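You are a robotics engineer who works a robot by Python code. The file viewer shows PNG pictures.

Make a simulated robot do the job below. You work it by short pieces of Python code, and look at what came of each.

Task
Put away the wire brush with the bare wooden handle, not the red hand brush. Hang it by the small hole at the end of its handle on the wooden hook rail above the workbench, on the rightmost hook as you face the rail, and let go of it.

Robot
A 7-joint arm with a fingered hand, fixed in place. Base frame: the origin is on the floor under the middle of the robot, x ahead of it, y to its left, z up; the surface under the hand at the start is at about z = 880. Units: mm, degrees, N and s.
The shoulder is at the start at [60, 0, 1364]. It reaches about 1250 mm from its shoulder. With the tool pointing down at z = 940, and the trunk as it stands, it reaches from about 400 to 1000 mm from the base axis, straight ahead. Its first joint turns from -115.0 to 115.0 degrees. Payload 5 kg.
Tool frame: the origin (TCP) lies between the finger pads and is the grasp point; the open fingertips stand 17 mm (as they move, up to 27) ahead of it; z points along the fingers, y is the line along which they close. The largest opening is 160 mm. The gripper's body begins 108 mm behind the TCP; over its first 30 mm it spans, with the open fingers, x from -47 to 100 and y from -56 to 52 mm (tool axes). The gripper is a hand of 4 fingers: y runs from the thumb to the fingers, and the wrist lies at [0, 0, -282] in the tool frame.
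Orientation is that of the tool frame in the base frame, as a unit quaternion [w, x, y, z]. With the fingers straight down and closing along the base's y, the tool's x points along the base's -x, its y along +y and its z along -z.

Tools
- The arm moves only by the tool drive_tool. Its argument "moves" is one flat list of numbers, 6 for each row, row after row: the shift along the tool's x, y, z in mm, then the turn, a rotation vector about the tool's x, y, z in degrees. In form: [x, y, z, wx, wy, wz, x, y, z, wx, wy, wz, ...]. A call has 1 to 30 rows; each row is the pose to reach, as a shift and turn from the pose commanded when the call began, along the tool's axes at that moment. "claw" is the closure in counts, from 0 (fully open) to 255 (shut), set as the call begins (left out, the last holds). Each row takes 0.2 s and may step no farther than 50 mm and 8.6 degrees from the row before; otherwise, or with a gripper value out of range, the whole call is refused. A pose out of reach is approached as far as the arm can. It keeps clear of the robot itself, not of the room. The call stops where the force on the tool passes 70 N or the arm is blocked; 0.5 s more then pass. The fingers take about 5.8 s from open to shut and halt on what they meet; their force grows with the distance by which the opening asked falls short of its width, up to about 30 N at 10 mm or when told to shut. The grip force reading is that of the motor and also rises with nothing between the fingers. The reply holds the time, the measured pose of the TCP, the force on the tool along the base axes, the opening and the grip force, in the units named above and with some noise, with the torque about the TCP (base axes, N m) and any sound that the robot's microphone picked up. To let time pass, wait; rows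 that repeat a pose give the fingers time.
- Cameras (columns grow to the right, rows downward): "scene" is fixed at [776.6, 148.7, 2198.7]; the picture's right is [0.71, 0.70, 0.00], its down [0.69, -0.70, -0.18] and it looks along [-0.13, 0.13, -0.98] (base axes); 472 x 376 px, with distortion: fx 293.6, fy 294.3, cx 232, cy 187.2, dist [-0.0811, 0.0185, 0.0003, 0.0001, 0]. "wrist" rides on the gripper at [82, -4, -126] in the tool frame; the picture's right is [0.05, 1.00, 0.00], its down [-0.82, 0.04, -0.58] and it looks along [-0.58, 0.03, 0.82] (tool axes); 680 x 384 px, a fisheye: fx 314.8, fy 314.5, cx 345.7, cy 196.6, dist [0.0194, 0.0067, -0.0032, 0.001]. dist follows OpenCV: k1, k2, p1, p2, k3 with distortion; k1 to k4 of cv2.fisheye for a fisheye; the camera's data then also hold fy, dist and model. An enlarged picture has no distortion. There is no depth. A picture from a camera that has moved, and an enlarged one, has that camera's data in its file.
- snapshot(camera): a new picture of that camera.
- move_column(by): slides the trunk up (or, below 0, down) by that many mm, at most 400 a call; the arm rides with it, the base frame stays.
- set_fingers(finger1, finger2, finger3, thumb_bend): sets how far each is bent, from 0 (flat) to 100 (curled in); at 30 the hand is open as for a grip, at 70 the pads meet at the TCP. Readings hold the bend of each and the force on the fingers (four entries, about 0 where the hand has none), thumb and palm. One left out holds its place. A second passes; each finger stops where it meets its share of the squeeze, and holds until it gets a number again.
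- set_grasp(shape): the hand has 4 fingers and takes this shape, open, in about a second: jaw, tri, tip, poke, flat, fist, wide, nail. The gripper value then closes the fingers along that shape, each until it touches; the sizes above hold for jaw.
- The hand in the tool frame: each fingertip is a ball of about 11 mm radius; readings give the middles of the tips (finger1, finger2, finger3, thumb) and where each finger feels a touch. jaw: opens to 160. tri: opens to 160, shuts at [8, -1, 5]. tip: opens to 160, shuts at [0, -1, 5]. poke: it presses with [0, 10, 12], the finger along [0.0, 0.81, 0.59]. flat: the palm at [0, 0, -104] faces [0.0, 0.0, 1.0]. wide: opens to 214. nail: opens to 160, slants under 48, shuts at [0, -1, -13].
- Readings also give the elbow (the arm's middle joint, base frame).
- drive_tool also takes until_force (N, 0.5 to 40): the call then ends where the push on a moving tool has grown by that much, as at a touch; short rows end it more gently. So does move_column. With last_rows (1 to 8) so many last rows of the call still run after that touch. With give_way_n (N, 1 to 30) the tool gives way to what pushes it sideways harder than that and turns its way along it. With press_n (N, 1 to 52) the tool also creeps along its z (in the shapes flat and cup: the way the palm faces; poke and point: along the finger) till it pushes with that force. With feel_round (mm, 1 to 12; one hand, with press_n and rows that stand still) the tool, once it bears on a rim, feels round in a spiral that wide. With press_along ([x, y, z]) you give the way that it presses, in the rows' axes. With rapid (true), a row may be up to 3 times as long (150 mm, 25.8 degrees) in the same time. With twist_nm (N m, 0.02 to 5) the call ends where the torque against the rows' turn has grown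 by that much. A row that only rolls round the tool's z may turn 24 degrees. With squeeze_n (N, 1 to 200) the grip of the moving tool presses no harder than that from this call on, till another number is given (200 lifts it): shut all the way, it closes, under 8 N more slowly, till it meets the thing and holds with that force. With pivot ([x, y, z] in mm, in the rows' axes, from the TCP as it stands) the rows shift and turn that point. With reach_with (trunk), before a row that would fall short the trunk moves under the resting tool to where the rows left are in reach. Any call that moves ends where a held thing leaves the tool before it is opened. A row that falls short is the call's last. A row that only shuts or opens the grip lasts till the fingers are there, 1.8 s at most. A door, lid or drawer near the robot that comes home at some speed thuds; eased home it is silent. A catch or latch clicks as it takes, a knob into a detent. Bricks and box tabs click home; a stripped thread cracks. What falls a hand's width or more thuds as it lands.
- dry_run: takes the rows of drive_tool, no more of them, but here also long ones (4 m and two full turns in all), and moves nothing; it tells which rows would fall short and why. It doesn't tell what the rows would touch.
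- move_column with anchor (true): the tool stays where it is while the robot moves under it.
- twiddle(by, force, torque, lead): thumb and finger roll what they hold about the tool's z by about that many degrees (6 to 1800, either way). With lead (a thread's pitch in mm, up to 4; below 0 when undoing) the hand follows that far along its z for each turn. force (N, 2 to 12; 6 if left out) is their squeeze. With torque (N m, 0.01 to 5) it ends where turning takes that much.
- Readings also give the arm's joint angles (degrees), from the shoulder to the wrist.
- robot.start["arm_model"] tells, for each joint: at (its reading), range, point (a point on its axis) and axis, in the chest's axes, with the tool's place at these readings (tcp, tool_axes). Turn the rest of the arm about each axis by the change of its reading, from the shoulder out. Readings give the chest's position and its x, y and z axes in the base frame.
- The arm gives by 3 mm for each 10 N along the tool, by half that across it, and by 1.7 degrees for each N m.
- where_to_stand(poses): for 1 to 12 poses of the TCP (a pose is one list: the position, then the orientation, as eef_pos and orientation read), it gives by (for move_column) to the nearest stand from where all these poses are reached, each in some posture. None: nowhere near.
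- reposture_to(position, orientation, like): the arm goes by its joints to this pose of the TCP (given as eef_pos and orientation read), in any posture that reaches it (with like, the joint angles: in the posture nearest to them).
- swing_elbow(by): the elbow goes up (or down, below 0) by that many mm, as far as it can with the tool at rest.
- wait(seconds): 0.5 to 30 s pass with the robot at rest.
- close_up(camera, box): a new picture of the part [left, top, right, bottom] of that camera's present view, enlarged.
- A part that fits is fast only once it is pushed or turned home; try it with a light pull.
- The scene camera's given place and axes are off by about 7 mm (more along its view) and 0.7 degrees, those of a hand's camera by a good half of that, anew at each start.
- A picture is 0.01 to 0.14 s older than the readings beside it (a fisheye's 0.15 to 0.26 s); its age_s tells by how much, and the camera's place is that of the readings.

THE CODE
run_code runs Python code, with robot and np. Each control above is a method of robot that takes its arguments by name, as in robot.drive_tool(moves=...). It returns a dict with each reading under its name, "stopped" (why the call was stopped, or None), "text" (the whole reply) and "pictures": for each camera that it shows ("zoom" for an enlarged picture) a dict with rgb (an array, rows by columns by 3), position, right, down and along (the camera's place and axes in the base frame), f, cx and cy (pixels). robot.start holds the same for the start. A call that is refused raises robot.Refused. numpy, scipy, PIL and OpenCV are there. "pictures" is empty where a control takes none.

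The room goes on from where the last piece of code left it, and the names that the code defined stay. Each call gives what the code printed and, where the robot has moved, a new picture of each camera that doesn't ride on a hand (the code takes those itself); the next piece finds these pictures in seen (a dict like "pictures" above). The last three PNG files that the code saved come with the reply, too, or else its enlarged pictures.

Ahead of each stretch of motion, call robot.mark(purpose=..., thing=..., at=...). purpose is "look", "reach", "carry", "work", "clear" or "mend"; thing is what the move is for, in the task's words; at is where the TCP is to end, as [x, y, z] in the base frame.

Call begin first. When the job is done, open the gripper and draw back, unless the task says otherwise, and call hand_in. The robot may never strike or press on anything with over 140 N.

Request:
begin()

```text
The code runs in /workdir/runs/start0.
t: 0.0
eef_pos: [574.2, 279.7, 1509.7]
orientation: [0.0, 0.0, 1.0, 0.0]
ft_force: [0.9, 0.1, 0.0]
wrist_torque: [-0.03, -0.02, -0.01]
grip_width: 159.8
grip_force: 0.1
shape: jaw
bend: [30.0, 30.0, 30.0, 30.0]
finger forces: [0.1, 0.0, 0.0, 0.0, 0.1, 0.0]
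fingertips: [[30.5, 89.7, 6.9], [-0.2, 90.4, 7.1], [-29.5, 89.7, 7.0], [-0.2, -91.5, 4.5]]
joint angles: [-16.8, 9.8, 13.6, 92.9, -2.3, 77.6, -59.3]
elbow: [177.9, 45.3, 1844.1]
trunk travel left (down, up): [-719.0, 271.0]
chest position: [-0.4, 0.8, 1363.8]
chest axes: [[1.0, 0.0, 0.0], [0.0, 1.0, -0.0002], [0.0, 0.0002, 1.0]]
at 0 s; pictures: scene
```

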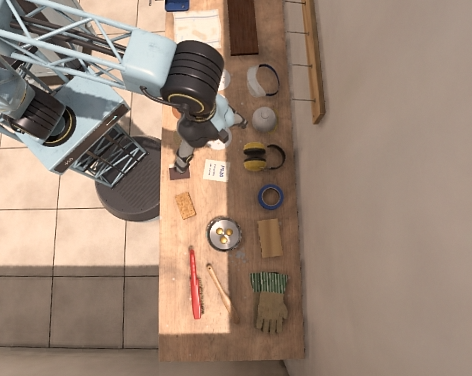

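```python
from PIL import Image
import json
s=robot.start
print(s.keys())
print(s['arm_model'])
def sv(p,name,sc=1):
    im=Image.fromarray(np.asarray(p['rgb']).astype(np.uint8))
    if sc!=1: im=im.resize((int(im.width*sc),int(im.height*sc)),Image.LANCZOS)
    im.save(name)
r=robot.snapshot(camera='scene'); S0=r['pictures']['scene']; print({k:v for k,v in S0.items() if k!='rgb'})
r=robot.snapshot(camera='wrist'); W0=r['pictures']['wrist']; print({k:v for k,v in W0.items() if k!='rgb'})
sv(S0,'s0.png',2.5); sv(W0,'w0.png',2)
r=robot.close_up(camera='scene',box=[170,235,270,335]); Z0=r['pictures']['zoom']; print({k:v for k,v in Z0.items() if k!='rgb'},Z0['rgb'].shape); sv(Z0,'z0.png')
```

```text
dict_keys(['stopped', 'text', 't', 'eef_pos', 'orientation', 'ft_force', 'wrist_torque', 'grip_width', 'grip_force', 'shape', 'bend', 'finger forces', 'fingertips', 'joint angles', 'elbow', 'trunk travel left (down, up)', 'chest position', 'chest axes', 'pictures', 'arm_model'])
{'at': [-16.78, 9.79, 13.62, 92.87, -2.34, 77.62, -59.29], 'range': [[-112.0, 112.0], [-18.0, 155.0], [-147.0, 147.0], [2.0, 147.0], [-164.0, 164.0], [-115.0, 115.0], [-172.0, 172.0]], 'point': [[59.9, -0.2, -99.9], [59.9, -0.2, 0.1], [84.3, 7.1, 147.7], [177.9, 45.9, 484.9], [310.5, 122.6, 495.5], [573.7, 279.0, 428.3], [573.7, 279.0, 358.3]], 'axis': [[0.0, 0.0002, -1.0], [-0.2887, 0.9574, 0.0002], [0.1628, 0.0489, 0.9855], [-0.5028, 0.8635, 0.0402], [0.8397, 0.499, -0.2142], [-0.5108, 0.8597, 0.0002], [0.0, 0.0003, -1.0]], 'slides': [False, False, False, False, False, False, False], 'tcp': [573.7, 279.1, 146.6], 'tool_axes': [[-1.0, -0.0001, 0.0], [-0.0001, 1.0, 0.0003], [0.0, 0.0003, -1.0]]}
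{'position': array([ 776.6,  148.7, 2198.7]), 'right': array([0.7097, 0.7045, 0.    ]), 'down': array([ 0.6926, -0.6977, -0.1831]), 'along': array([-0.129 ,  0.1299, -0.9831]), 'f': 293.6, 'cx': 232.0, 'cy': 187.2, 'fy': 294.3, 'dist': array([-0.0811,  0.0185,  0.0003,  0.0001,  0.    ]), 'model': 'radial', 'age_s': 0.064}
{'position': array([ 491.7,  275.1, 1635.6]), 'right': array([-5.260e-02,  9.987e-01,  1.000e-04]), 'down': array([0.8156, 0.0429, 0.5771]), 'along': array([ 0.5763,  0.0304, -0.8167]), 'f': 314.8, 'cx': 345.7, 'cy': 196.6, 'fy': 314.5, 'dist': array([ 0.0194,  0.0067, -0.0032,  0.001 ]), 'model': 'fisheye', 'age_s': 0.182}
{'position': array([ 776.6,  148.7, 2198.7]), 'right': array([0.7097, 0.7045, 0.    ]), 'down': array([ 0.6926, -0.6977, -0.1831]), 'along': array([-0.129 ,  0.1299, -0.9831]), 'f': 1071.5, 'cx': 280.9, 'cy': -174.6, 'age_s': 0.064} (376, 472, 3)
at 0 s; pictures: s0.png, w0.png, z0.png
```

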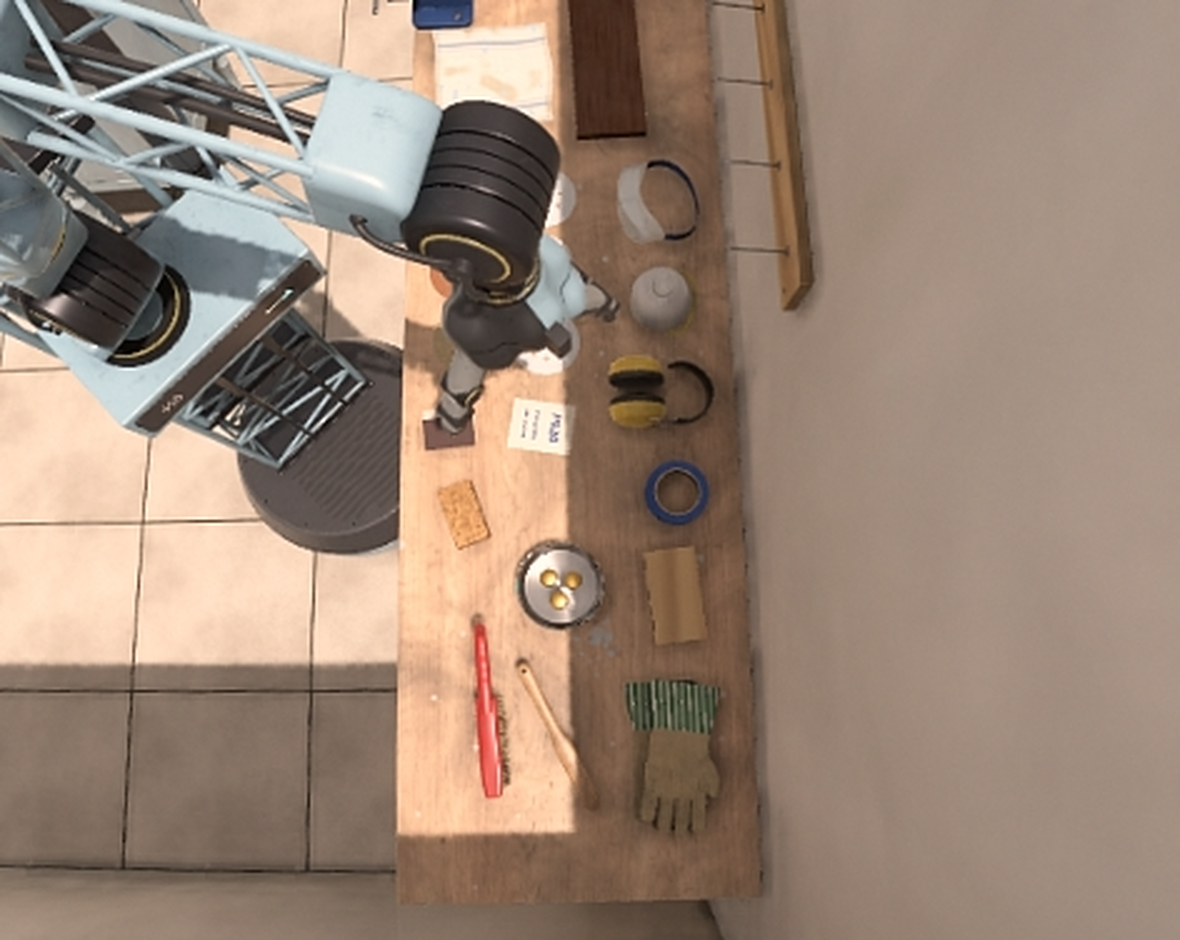

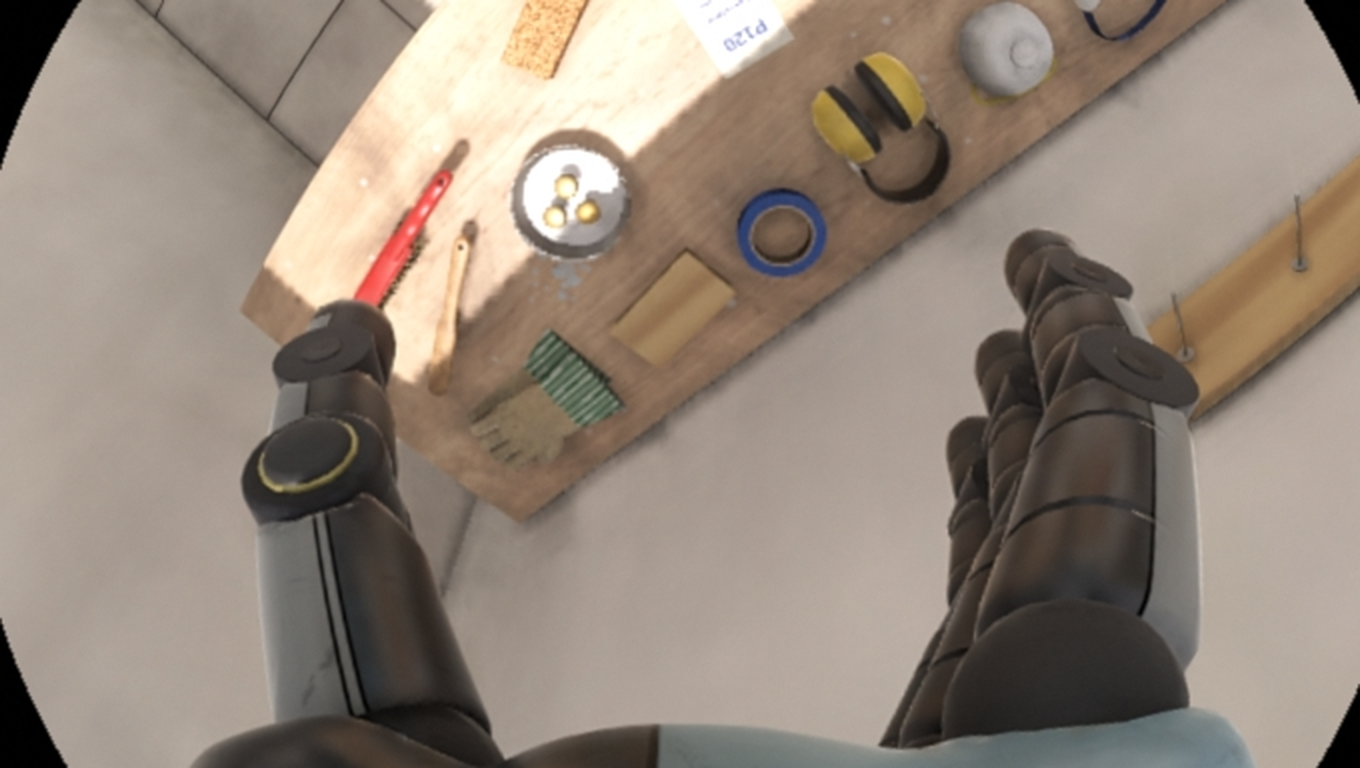

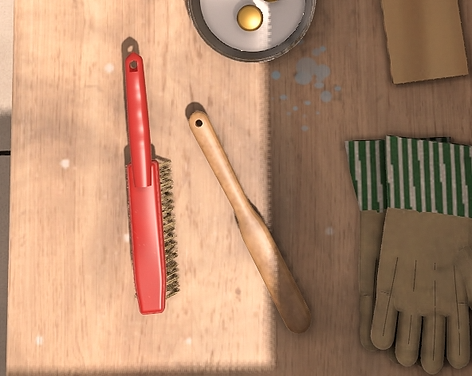

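```python
def cu(cam,box,name,sc=2):
    r=robot.close_up(camera=cam,box=box); Z=r['pictures']['zoom']; sv(Z,name,sc); print({k:v for k,v in Z.items() if k!='rgb'},Z['rgb'].shape); return Z
Z1=cu('scene',[185,260,265,326],'z1.png')
Z2=cu('wrist',[175,100,285,205],'z2.png')
Z3=cu('scene',[270,62,350,128],'z3.png')
```

```text
{'position': array([ 776.6,  148.7, 2198.7]), 'right': array([0.7097, 0.7045, 0.    ]), 'down': array([ 0.6926, -0.6977, -0.1831]), 'along': array([-0.129 ,  0.1299, -0.9831]), 'f': 1618.4, 'cx': 275.5, 'cy': -402.2, 'age_s': 0.064} (376, 472, 3)
{'position': array([ 491.7,  275.1, 1635.6]), 'right': array([-5.260e-02,  9.987e-01,  1.000e-04]), 'down': array([0.8156, 0.0429, 0.5771]), 'along': array([ 0.5763,  0.0304, -0.8167]), 'f': 1605.5, 'cx': 993.3, 'cy': 597.3, 'age_s': 0.182} (680, 680, 3)
{'position': array([ 776.6,  148.7, 2198.7]), 'right': array([0.7097, 0.7045, 0.    ]), 'down': array([ 0.6926, -0.6977, -0.1831]), 'along': array([-0.129 ,  0.1299, -0.9831]), 'f': 1599.8, 'cx': -198.5, 'cy': 699.7, 'age_s': 0.064} (376, 472, 3)
at 0 s; pictures: z1.png, z2.png, z3.png
```

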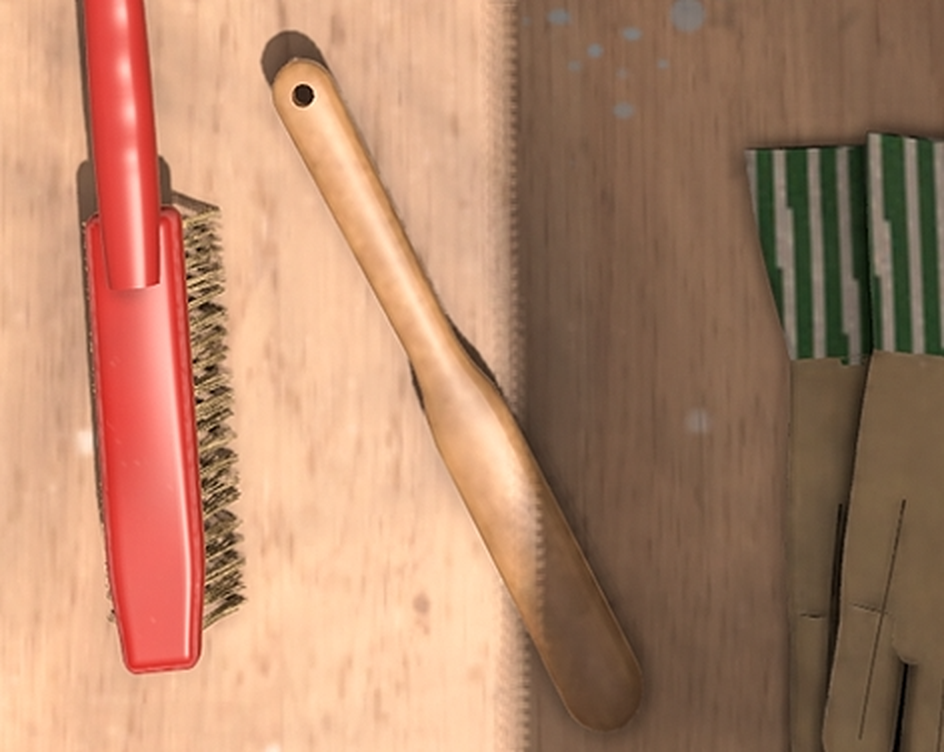

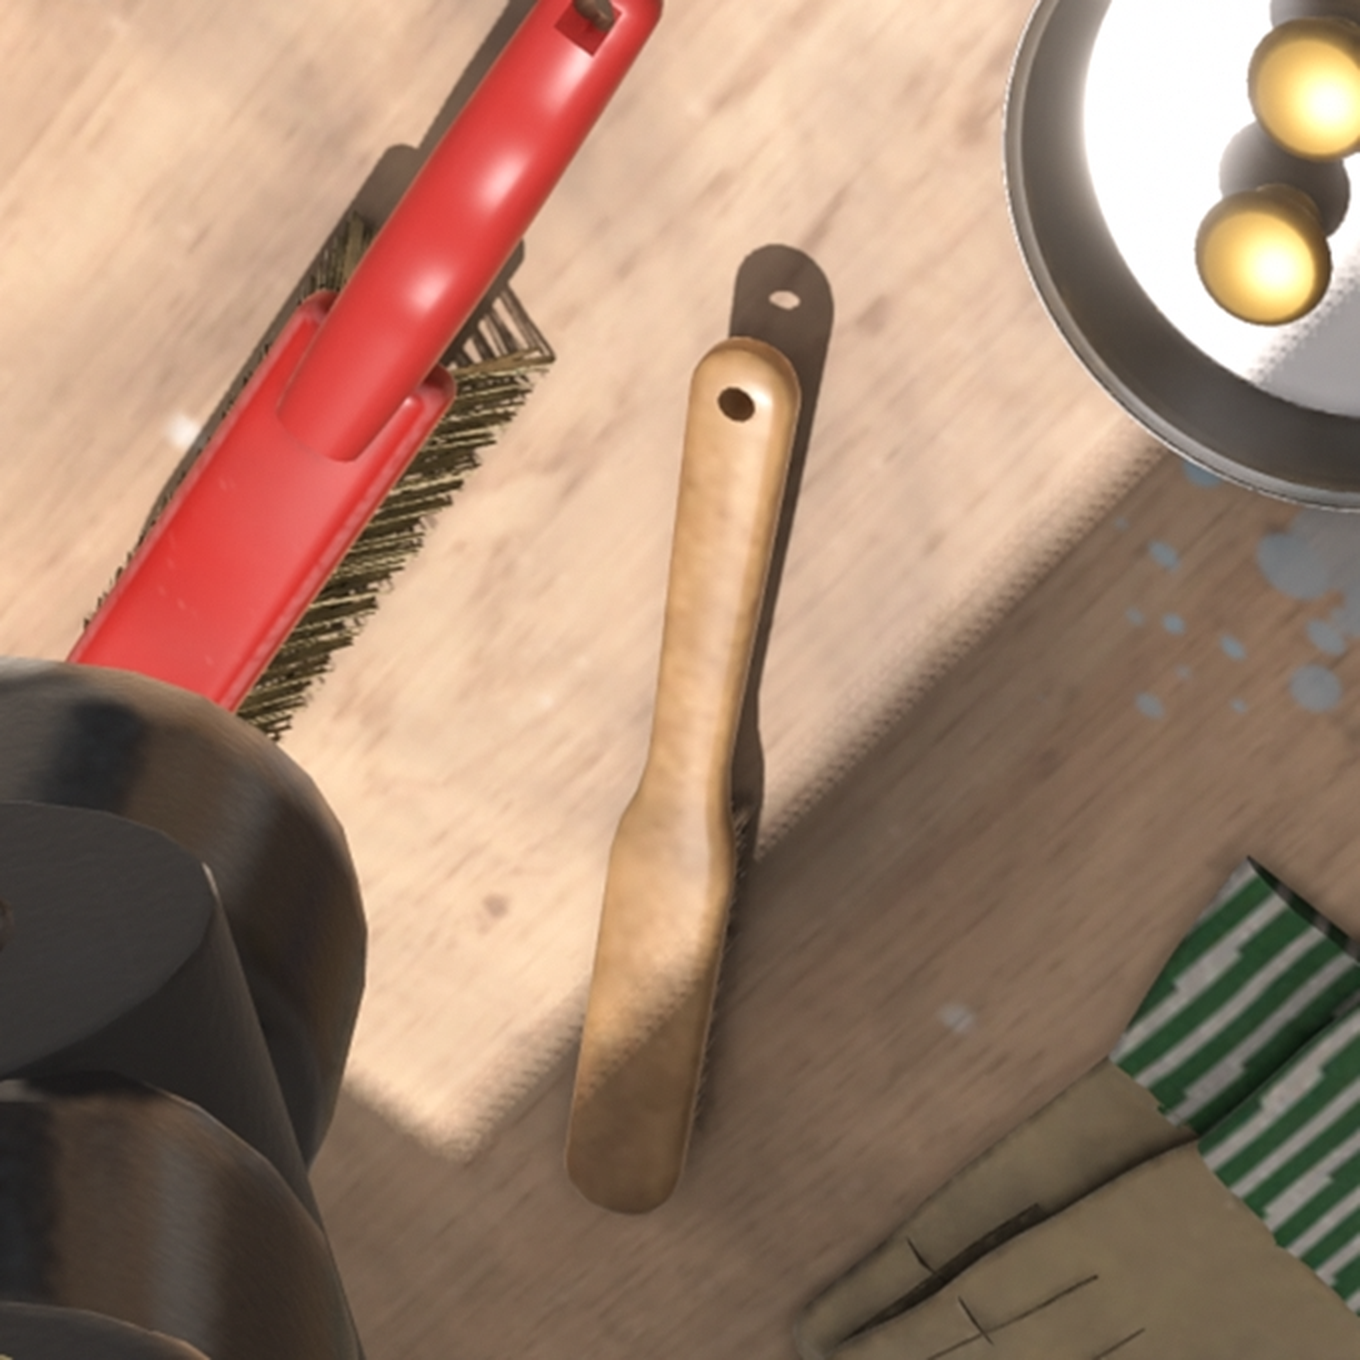

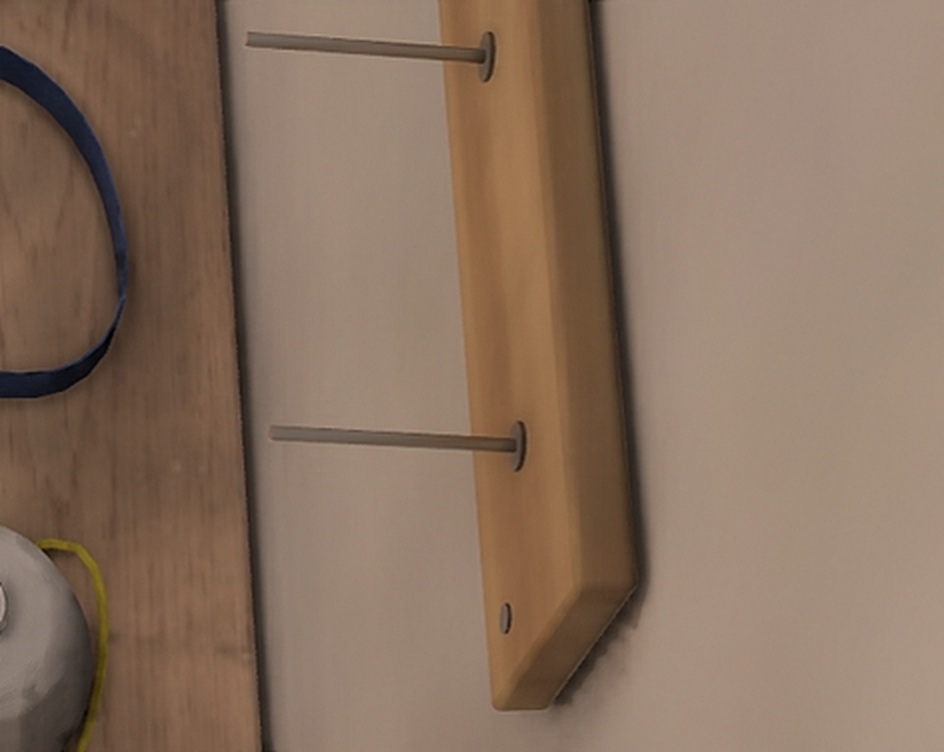

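```python
Z4=cu('wrist',[560,85,680,215],'z4.png')
Z5=cu('scene',[260,0,340,66],'z5.png')
Z6=cu('wrist',[565,135,625,195],'z6.png')
```

```text
{'position': array([ 491.7,  275.1, 1635.6]), 'right': array([-5.260e-02,  9.987e-01,  1.000e-04]), 'down': array([0.8156, 0.0429, 0.5771]), 'along': array([ 0.5763,  0.0304, -0.8167]), 'f': 673.5, 'cx': -538.8, 'cy': 512.1, 'age_s': 0.182} (680, 680, 3)
{'position': array([ 776.6,  148.7, 2198.7]), 'right': array([0.7097, 0.7045, 0.    ]), 'down': array([ 0.6926, -0.6977, -0.1831]), 'along': array([-0.129 ,  0.1299, -0.9831]), 'f': 1529.5, 'cx': -131.7, 'cy': 1015.4, 'age_s': 0.064} (376, 472, 3)
{'position': array([ 491.7,  275.1, 1635.6]), 'right': array([-5.260e-02,  9.987e-01,  1.000e-04]), 'down': array([0.8156, 0.0429, 0.5771]), 'along': array([ 0.5763,  0.0304, -0.8167]), 'f': 1759.6, 'cx': -1450.5, 'cy': 580.1, 'age_s': 0.182} (680, 680, 3)
at 0 s; pictures: z4.png, z5.png, z6.png
```

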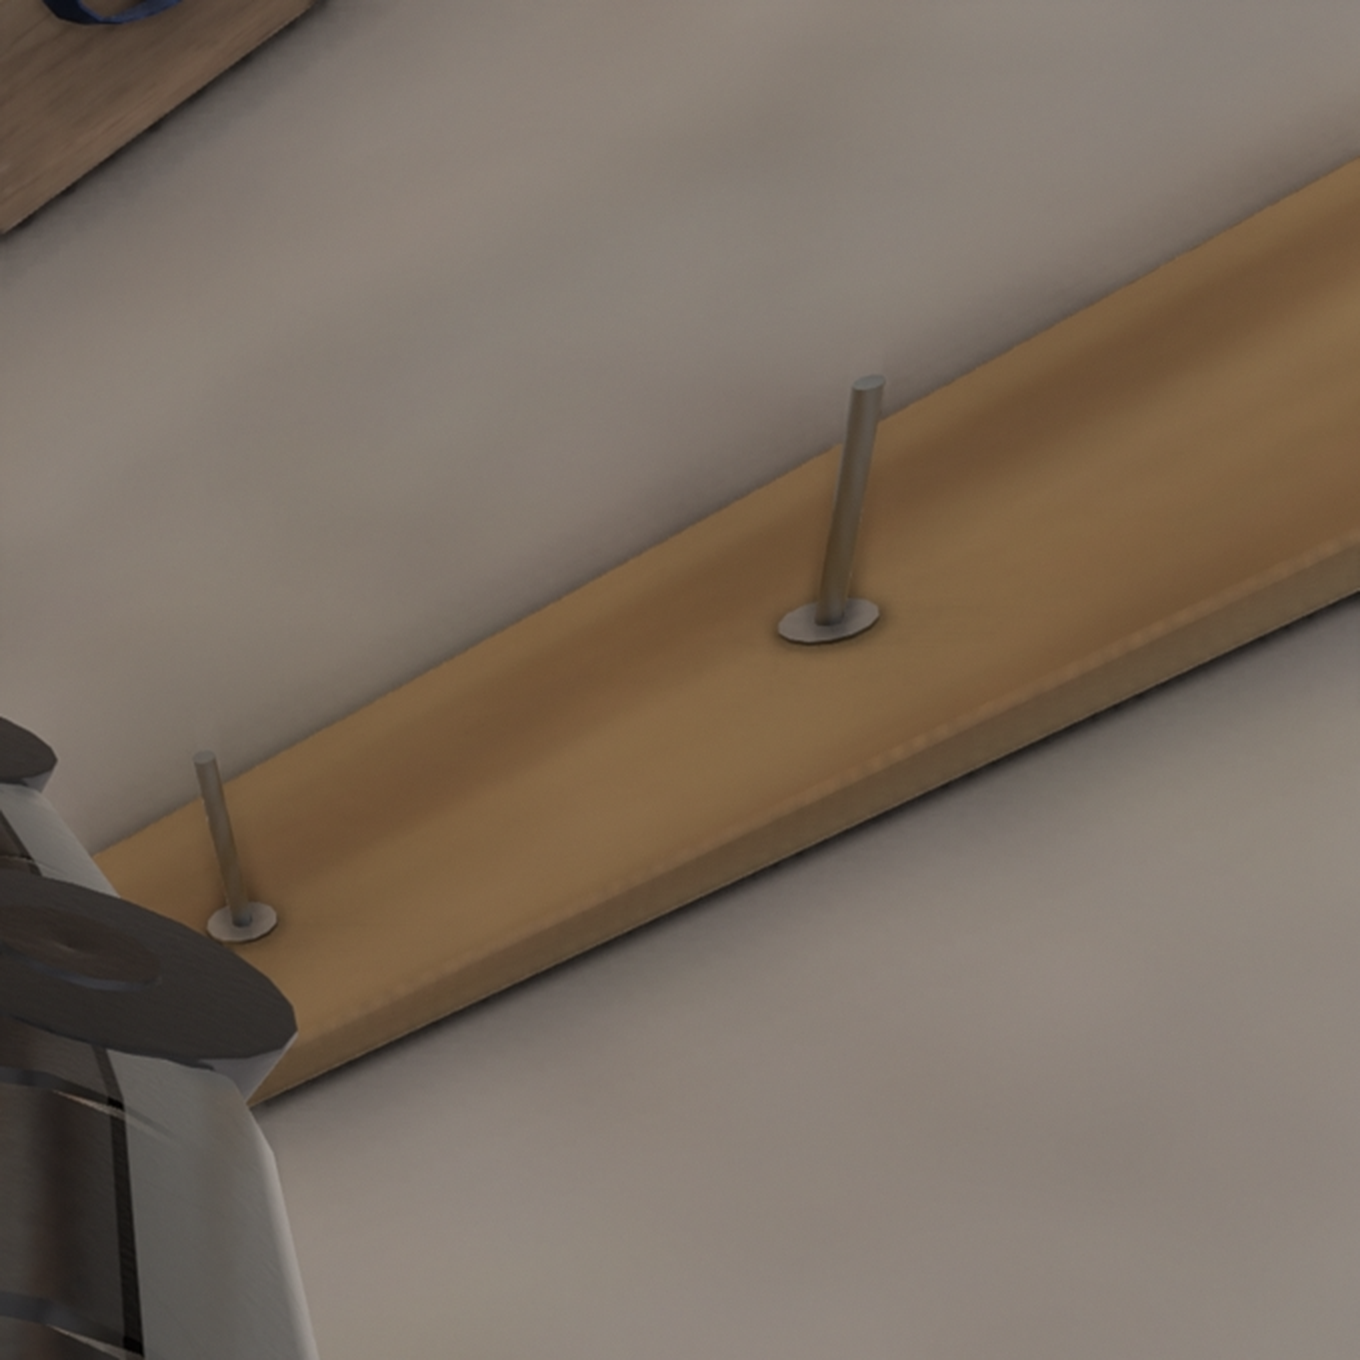

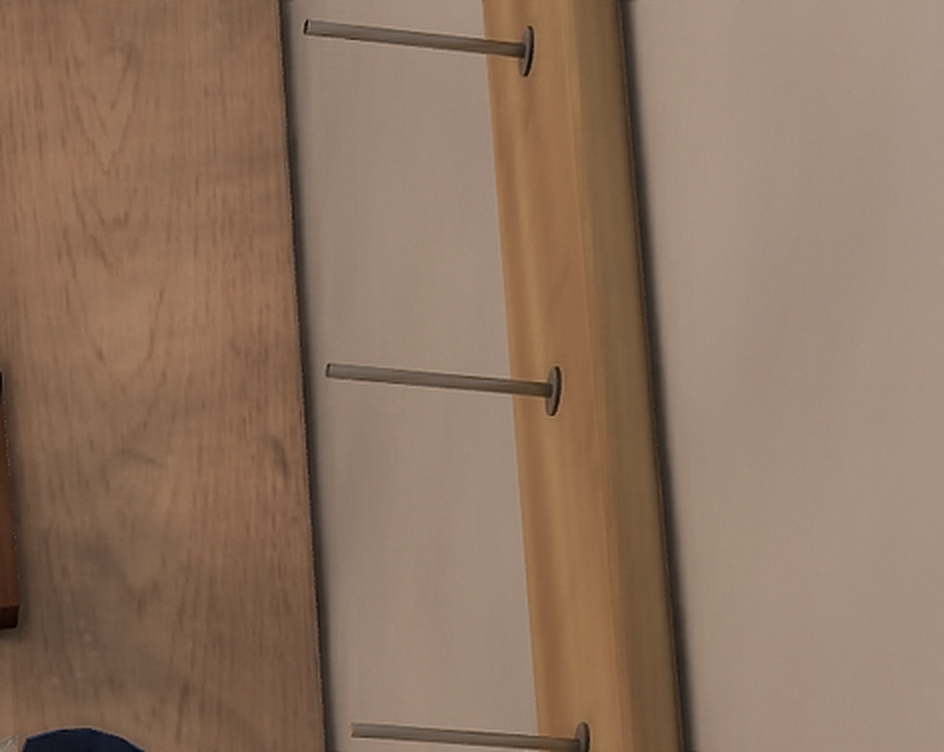

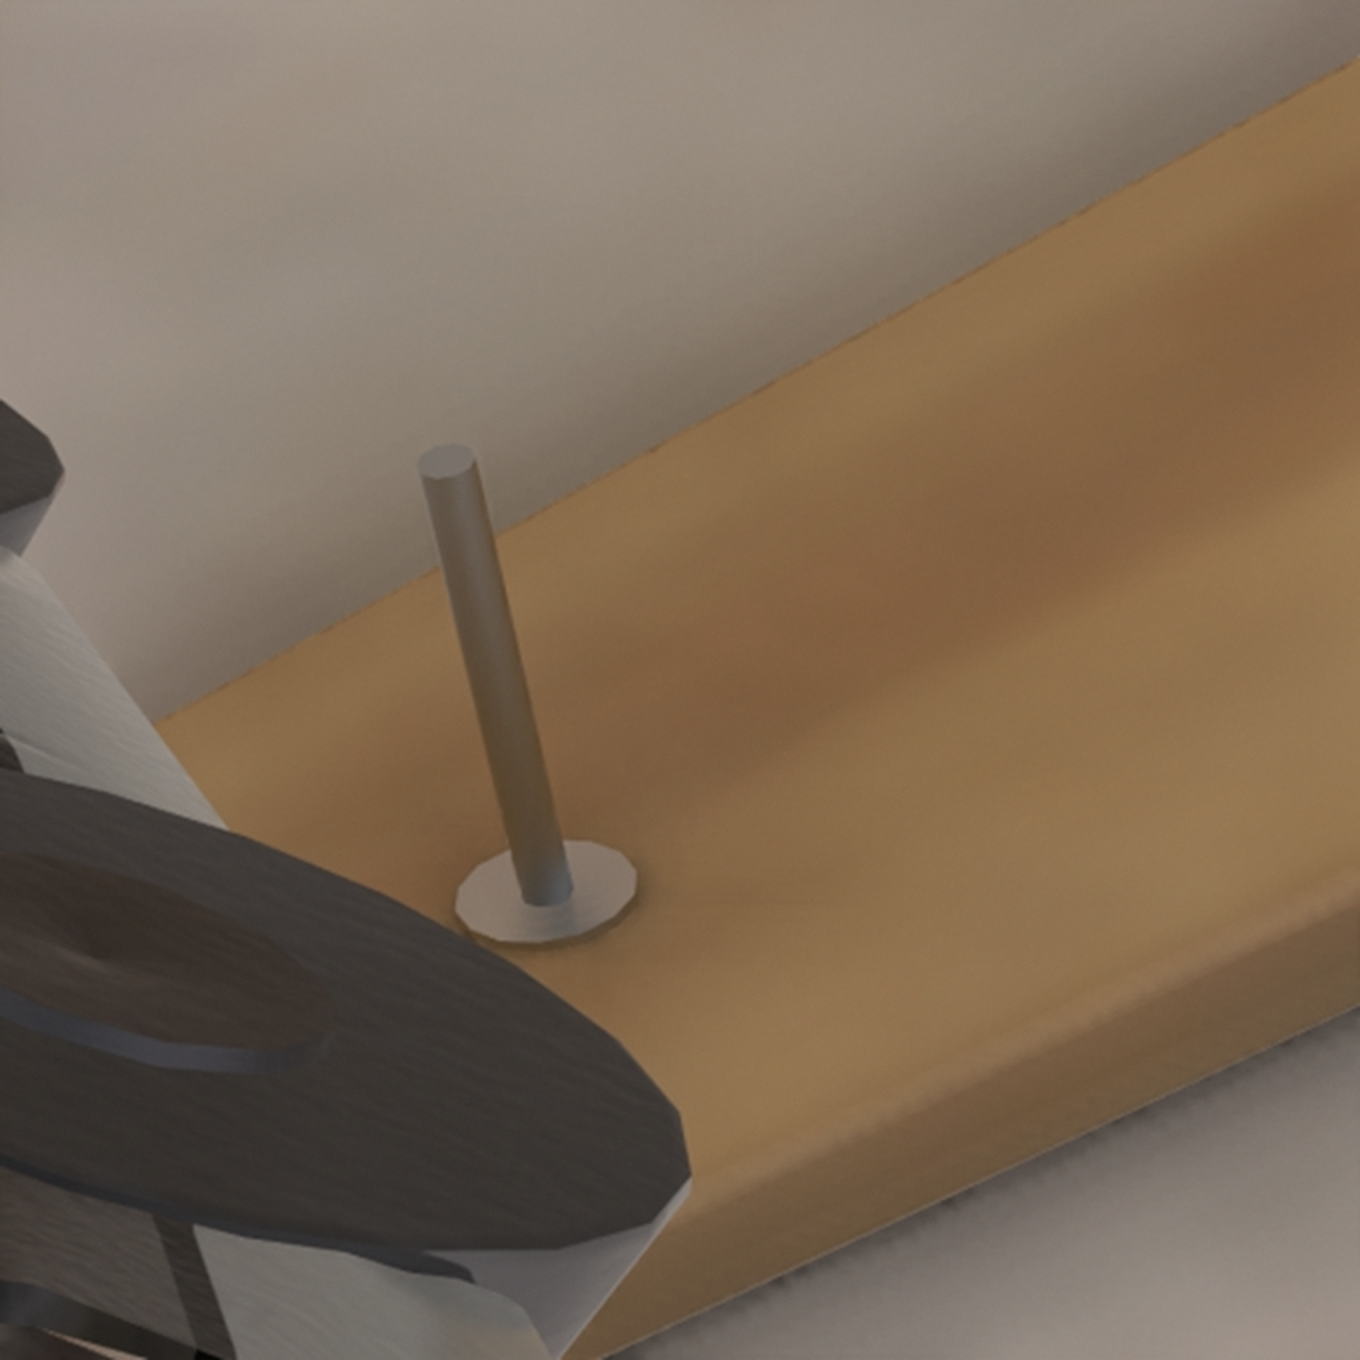

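```python
import cv2
from scipy.spatial.transform import Rotation as Rot
np.set_printoptions(precision=2,suppress=True,linewidth=160)
def ray(P,u,v,sc=1):
    u=(u+0.5)/sc-0.5; v=(v+0.5)/sc-0.5
    K=np.array([[P['f'],0,P['cx']],[0,P.get('fy',P['f']),P['cy']],[0,0,1]])
    pt=np.array([[[u,v]]],float)
    if P.get('model')=='fisheye': x,y=cv2.fisheye.undistortPoints(pt,K,np.array(P['dist']))[0,0]
    elif P.get('model')=='radial': x,y=cv2.undistortPoints(pt,K,np.array(P['dist']))[0,0]
    else: x,y=(u-P['cx'])/P['f'],(v-P['cy'])/P['f']
    d=x*P['right']+y*P['down']+P['along']; return np.array(P['position'],float),d/np.linalg.norm(d)
def tri(*rs):
    A=np.zeros((3,3));b=np.zeros(3)
    for o,d in rs:
        M=np.eye(3)-np.outer(d,d);A+=M;b+=M@o
    p=np.linalg.solve(A,b)
    return p,np.array([np.linalg.norm(np.cross(p-o,d)) for o,d in rs])
def onz(r,z): o,d=r; return o+d*(z-o[2])/d[2]
print('hole',tri(ray(Z1,303,95,2),ray(Z2,737,404,2)))
print('head end',tri(ray(Z1,615,727,2),ray(Z2,622,1210,2)))
print('handle end',tri(ray(Z1,288,61,2),ray(Z2,746,340,2)))
print('knot',tri(ray(Z1,422,603,2),ray(Z2,495,905,2)))
print('spot',tri(ray(Z1,697,421,2),ray(Z2,957,1018,2)))
print('spot',tri(ray(Z1,624,110,2),ray(Z2,1150,706,2)))
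print('hook tip',tri(ray(Z3,272,433,2),ray(Z6,447,461,2)))
print('hook base',tri(ray(Z3,516,445,2),ray(Z6,547,890,2)))
print('hook2 tip',tri(ray(Z3,248,39,2),ray(Z4,868,382,2)))
print('hook2 base',tri(ray(Z3,485,56,2),ray(Z4,829,619,2)))
for z in (880,900,915):
    print(z,onz(ray(Z1,303,95,2),z),onz(ray(Z1,615,727,2),z),onz(ray(Z2,737,404,2),z),onz(ray(Z2,622,1210,2),z))
for uv in [(397,900),(763,893),(712,5),(412,5)]: print(onz(ray(S0,*uv,2.5),880))
```

```text
hole (array([786.75,   1.95, 922.59]), array([1.4, 1.4]))
head end (array([1033.11,  -77.61,  904.72]), array([1.13, 1.13]))
handle end (array([773.28,   5.63, 918.3 ]), array([2.14, 2.14]))
knot (array([ 953.72, -104.61,  876.4 ]), array([2.99, 2.99]))
spot (array([982.09,  17.27, 878.73]), array([3.26, 3.26]))
spot (array([880.18,  80.98, 883.44]), array([2.78, 2.78]))
hook tip (array([ 605.27,  594.78, 1337.53]), array([7.48, 7.48]))
hook base (array([ 656.26,  648.86, 1324.03]), array([8.14, 8.14]))
hook2 tip (array([ 516.42,  685.03, 1334.5 ]), array([8.58, 8.58]))
hook2 base (array([ 567.32,  737.71, 1322.85]), array([8.98, 8.98]))
880 [787.9   -1.73 880.  ] [1038.56  -80.93  880.  ] [803.61 -15.65 880.  ] [1050.88  -90.59  880.  ]
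900 [787.73   0.55 900.  ] [1034.59  -77.44  900.  ] [795.35  -7.95 900.  ] [1036.08  -80.91  900.  ]
915 [787.6    2.26 915.  ] [1031.61  -74.83  915.  ] [789.16  -2.18 915.  ] [1024.98  -73.65  915.  ]
[ 905.05 -423.06  880.  ]
[1337.51   22.46  880.  ]
[  90.11 1241.16  880.  ]
[-370.13  787.03  880.  ]
at 0 s; pictures: none, as the robot has not moved
```

```python
from scipy.spatial.transform import Slerp
def unit(v): v=np.array(v,float); return v/np.linalg.norm(v)
def q2R(q): return Rot.from_quat([q[1],q[2],q[3],q[0]]).as_matrix()
def R2q(R): q=Rot.from_matrix(R).as_quat(); return [float(q[3]),float(q[0]),float(q[1]),float(q[2])]
def frame(z,x):
    z=unit(z); x=np.array(x,float); x=unit(x-z*(x@z)); return np.c_[x,np.cross(z,x),z]
cmd=[np.array(s['eef_pos'],float),q2R(s['orientation'])]
def rows_of(poses,base=None):
    p0,R0=base or cmd
    out=[]
    for p,R in poses: out+= list(R0.T@(p-p0))+list(Rot.from_matrix(R0.T@R).as_rotvec(degrees=True))
    return [float(x) for x in out]
def bez(pts,t):
    pts=[np.array(p,float) for p in pts]
    while len(pts)>1: pts=[a*(1-t)+b*t for a,b in zip(pts,pts[1:])]
    return pts[0]
def path(ctrl,R1,n,base=None,ease=True,rspan=(0,1)):
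    p0,R0=base or cmd
    sl=Slerp([0,1],Rot.from_matrix([R0,R1])); out=[]
    for i in range(1,n+1):
        t=i/n
        if ease: t=0.35*t+0.65*(3*t*t-2*t**3)
        tr=np.clip((t-rspan[0])/(rspan[1]-rspan[0]),0,1)
        out.append((bez([p0]+list(ctrl),t),sl(tr).as_matrix()))
    return out
def steps(poses,base=None):
    a=[tuple(base or cmd)]+poses
    return max(np.linalg.norm(x[0]-y[0]) for x,y in zip(a,a[1:])),max(np.degrees(Rot.from_matrix(x[1].T@y[1]).magnitude()) for x,y in zip(a,a[1:]))
def go(poses,**kw):
    global last
    r=robot.drive_tool(moves=rows_of(poses),**kw); last=r
    if r['stopped']: cmd[:]=[np.array(r['eef_pos'],float),q2R(r['orientation'])]
    else: cmd[:]=[poses[-1][0].copy(),poses[-1][1].copy()]
    print(r['text']); print('cmd',cmd[0],'err',np.array(r['eef_pos'])-cmd[0],Rot.from_matrix(cmd[1].T@q2R(r['orientation'])).as_rotvec(degrees=True))
    return r
hole=np.array([787,2,920.]); bx=unit([787-1033,2+77.6,0])
Rg=frame([0,0,-1],bx); pg=hole-62*bx; pg[2]=918
nw=unit([0.699,0.715,0]); hd=unit(nw*np.cos(np.radians(10))+np.array([0,0,-np.sin(np.radians(10))]))
Rh=frame(hd,[0,0,1]); tip=np.array([605,595,1337.]); ph=tip-62*Rh[:,0]
pre=pg+Rg@np.array([65,40,-130])
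print(pg,pre,ph)
print(robot.where_to_stand(poses=[list(map(float,pg))+R2q(Rg),list(map(float,ph-100*hd))+R2q(Rh),list(map(float,ph+45*hd))+R2q(Rh)])['text'])
print(robot.dry_run(moves=rows_of([(pre,Rg),(pg,Rg),(pg+[0,0,150],Rg),(ph-60*hd+120*Rh[:,1],Rh),(ph-40*hd,Rh),(ph+45*hd,Rh),(ph-120*hd,Rh)]))['text'])
print(Rh)
P=path([pre],Rg,19); print(steps(P))
```

```text
[845.99 -17.09 918.  ] [ 796.46   40.98 1048.  ] [ 597.47  587.3  1275.94]
by: -100.0
every row is in reach
fingertips at the last pose, as now bent (base frame): [[587.0, 448.0, 1325.0], [584.0, 444.0, 1296.0], [580.0, 441.0, 1266.0], [451.0, 570.0, 1297.0]]
[[ 0.12  0.72  0.69]
 [ 0.12 -0.7   0.7 ]
 [ 0.98 -0.   -0.17]]
(np.float64(39.39478689362407), np.float64(1.249559891900326))
at 0 s; pictures: scene
```

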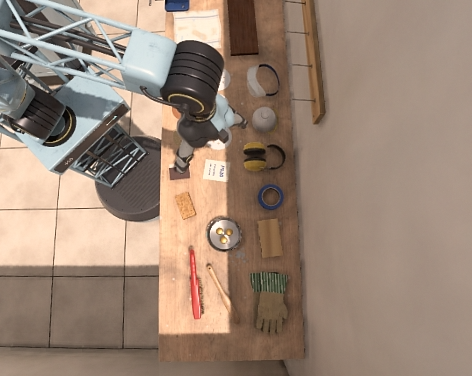

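```python
def cu(cam,box,name=None,sc=2):
    r=robot.close_up(camera=cam,box=[int(b) for b in box]); Z=dict(r['pictures']['zoom'])
    if name: sv(Z,name,sc)
    return Z
A0=[cu('wrist',b) for b in ([140,40,280,180],[240,40,380,180],[220,130,360,270],[350,0,490,140])]
robot.mark(purpose='reach',thing='wire brush with the bare wooden handle',at=[float(x) for x in pg])
r=go(P,claw=135)
W1=robot.snapshot(camera='wrist')['pictures']['wrist']; sv(W1,'w1.png',2)
def proj(P,X):
    d=np.array(X,float)-P['position']; c=np.array([d@P['right'],d@P['down'],d@P['along']])
    K=np.array([[P['f'],0,P['cx']],[0,P.get('fy',P['f']),P['cy']],[0,0,1]])
    if P.get('model')=='fisheye': return cv2.fisheye.projectPoints(c.reshape(1,1,3),np.zeros(3),np.zeros(3),K,np.array(P['dist']))[0].ravel()
    if P.get('model')=='radial': return cv2.projectPoints(c.reshape(1,1,3),np.zeros(3),np.zeros(3),K,np.array(P['dist']))[0].ravel()
    return (K@c)[:2]/c[2]
def boxat(P,X,h):
    u,v=proj(P,X); H,Wd=P['rgb'].shape[:2]
    u=np.clip(u,h,Wd-h); v=np.clip(v,h,H-h); return [round(u-h),round(v-h),round(u+h),round(v+h)]
B1=cu('wrist',boxat(W1,hole-110*bx,140),'b1.png')
B2=cu('wrist',boxat(W1,hole-25*bx,55),'b2.png')
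```

```text
t: 4.3
eef_pos: [795.8, 39.5, 1047.6]
orientation: [0.002, 0.154, 0.988, 0.0]
ft_force: [1.2, 0.2, -0.9]
wrist_torque: [-0.01, 0.01, 0.02]
grip_width: 74.4
grip_force: 0.0
shape: jaw
bend: [51.0, 51.0, 51.0, 51.0]
finger forces: [0.0, 0.0, 0.0, 0.0, 0.0, 0.0]
fingertips: [[30.2, 48.2, 7.1], [-0.3, 48.3, 5.7], [-29.7, 48.2, 6.0], [-0.1, -49.8, 4.6]]
joint angles: [-0.9, 49.6, 3.3, 90.4, -4.0, 40.1, -66.2]
elbow: [468.7, 9.2, 1653.2]
joints allow a turn about the tool's z of: [280.0, -140.0]
trunk travel left (down, up): [-719.0, 271.0]
chest position: [-0.5, 0.5, 1363.7]
chest axes: [[1.0, 0.0, 0.0], [0.0, 1.0, 0.0001], [0.0, -0.0001, 1.0]]
cmd [ 796.46   40.98 1048.  ] err [-0.66 -1.48 -0.4 ] [-0.04 -0.23 -0.21]
at 4 s; pictures: scene, w1.png, b1.png, b2.png
```

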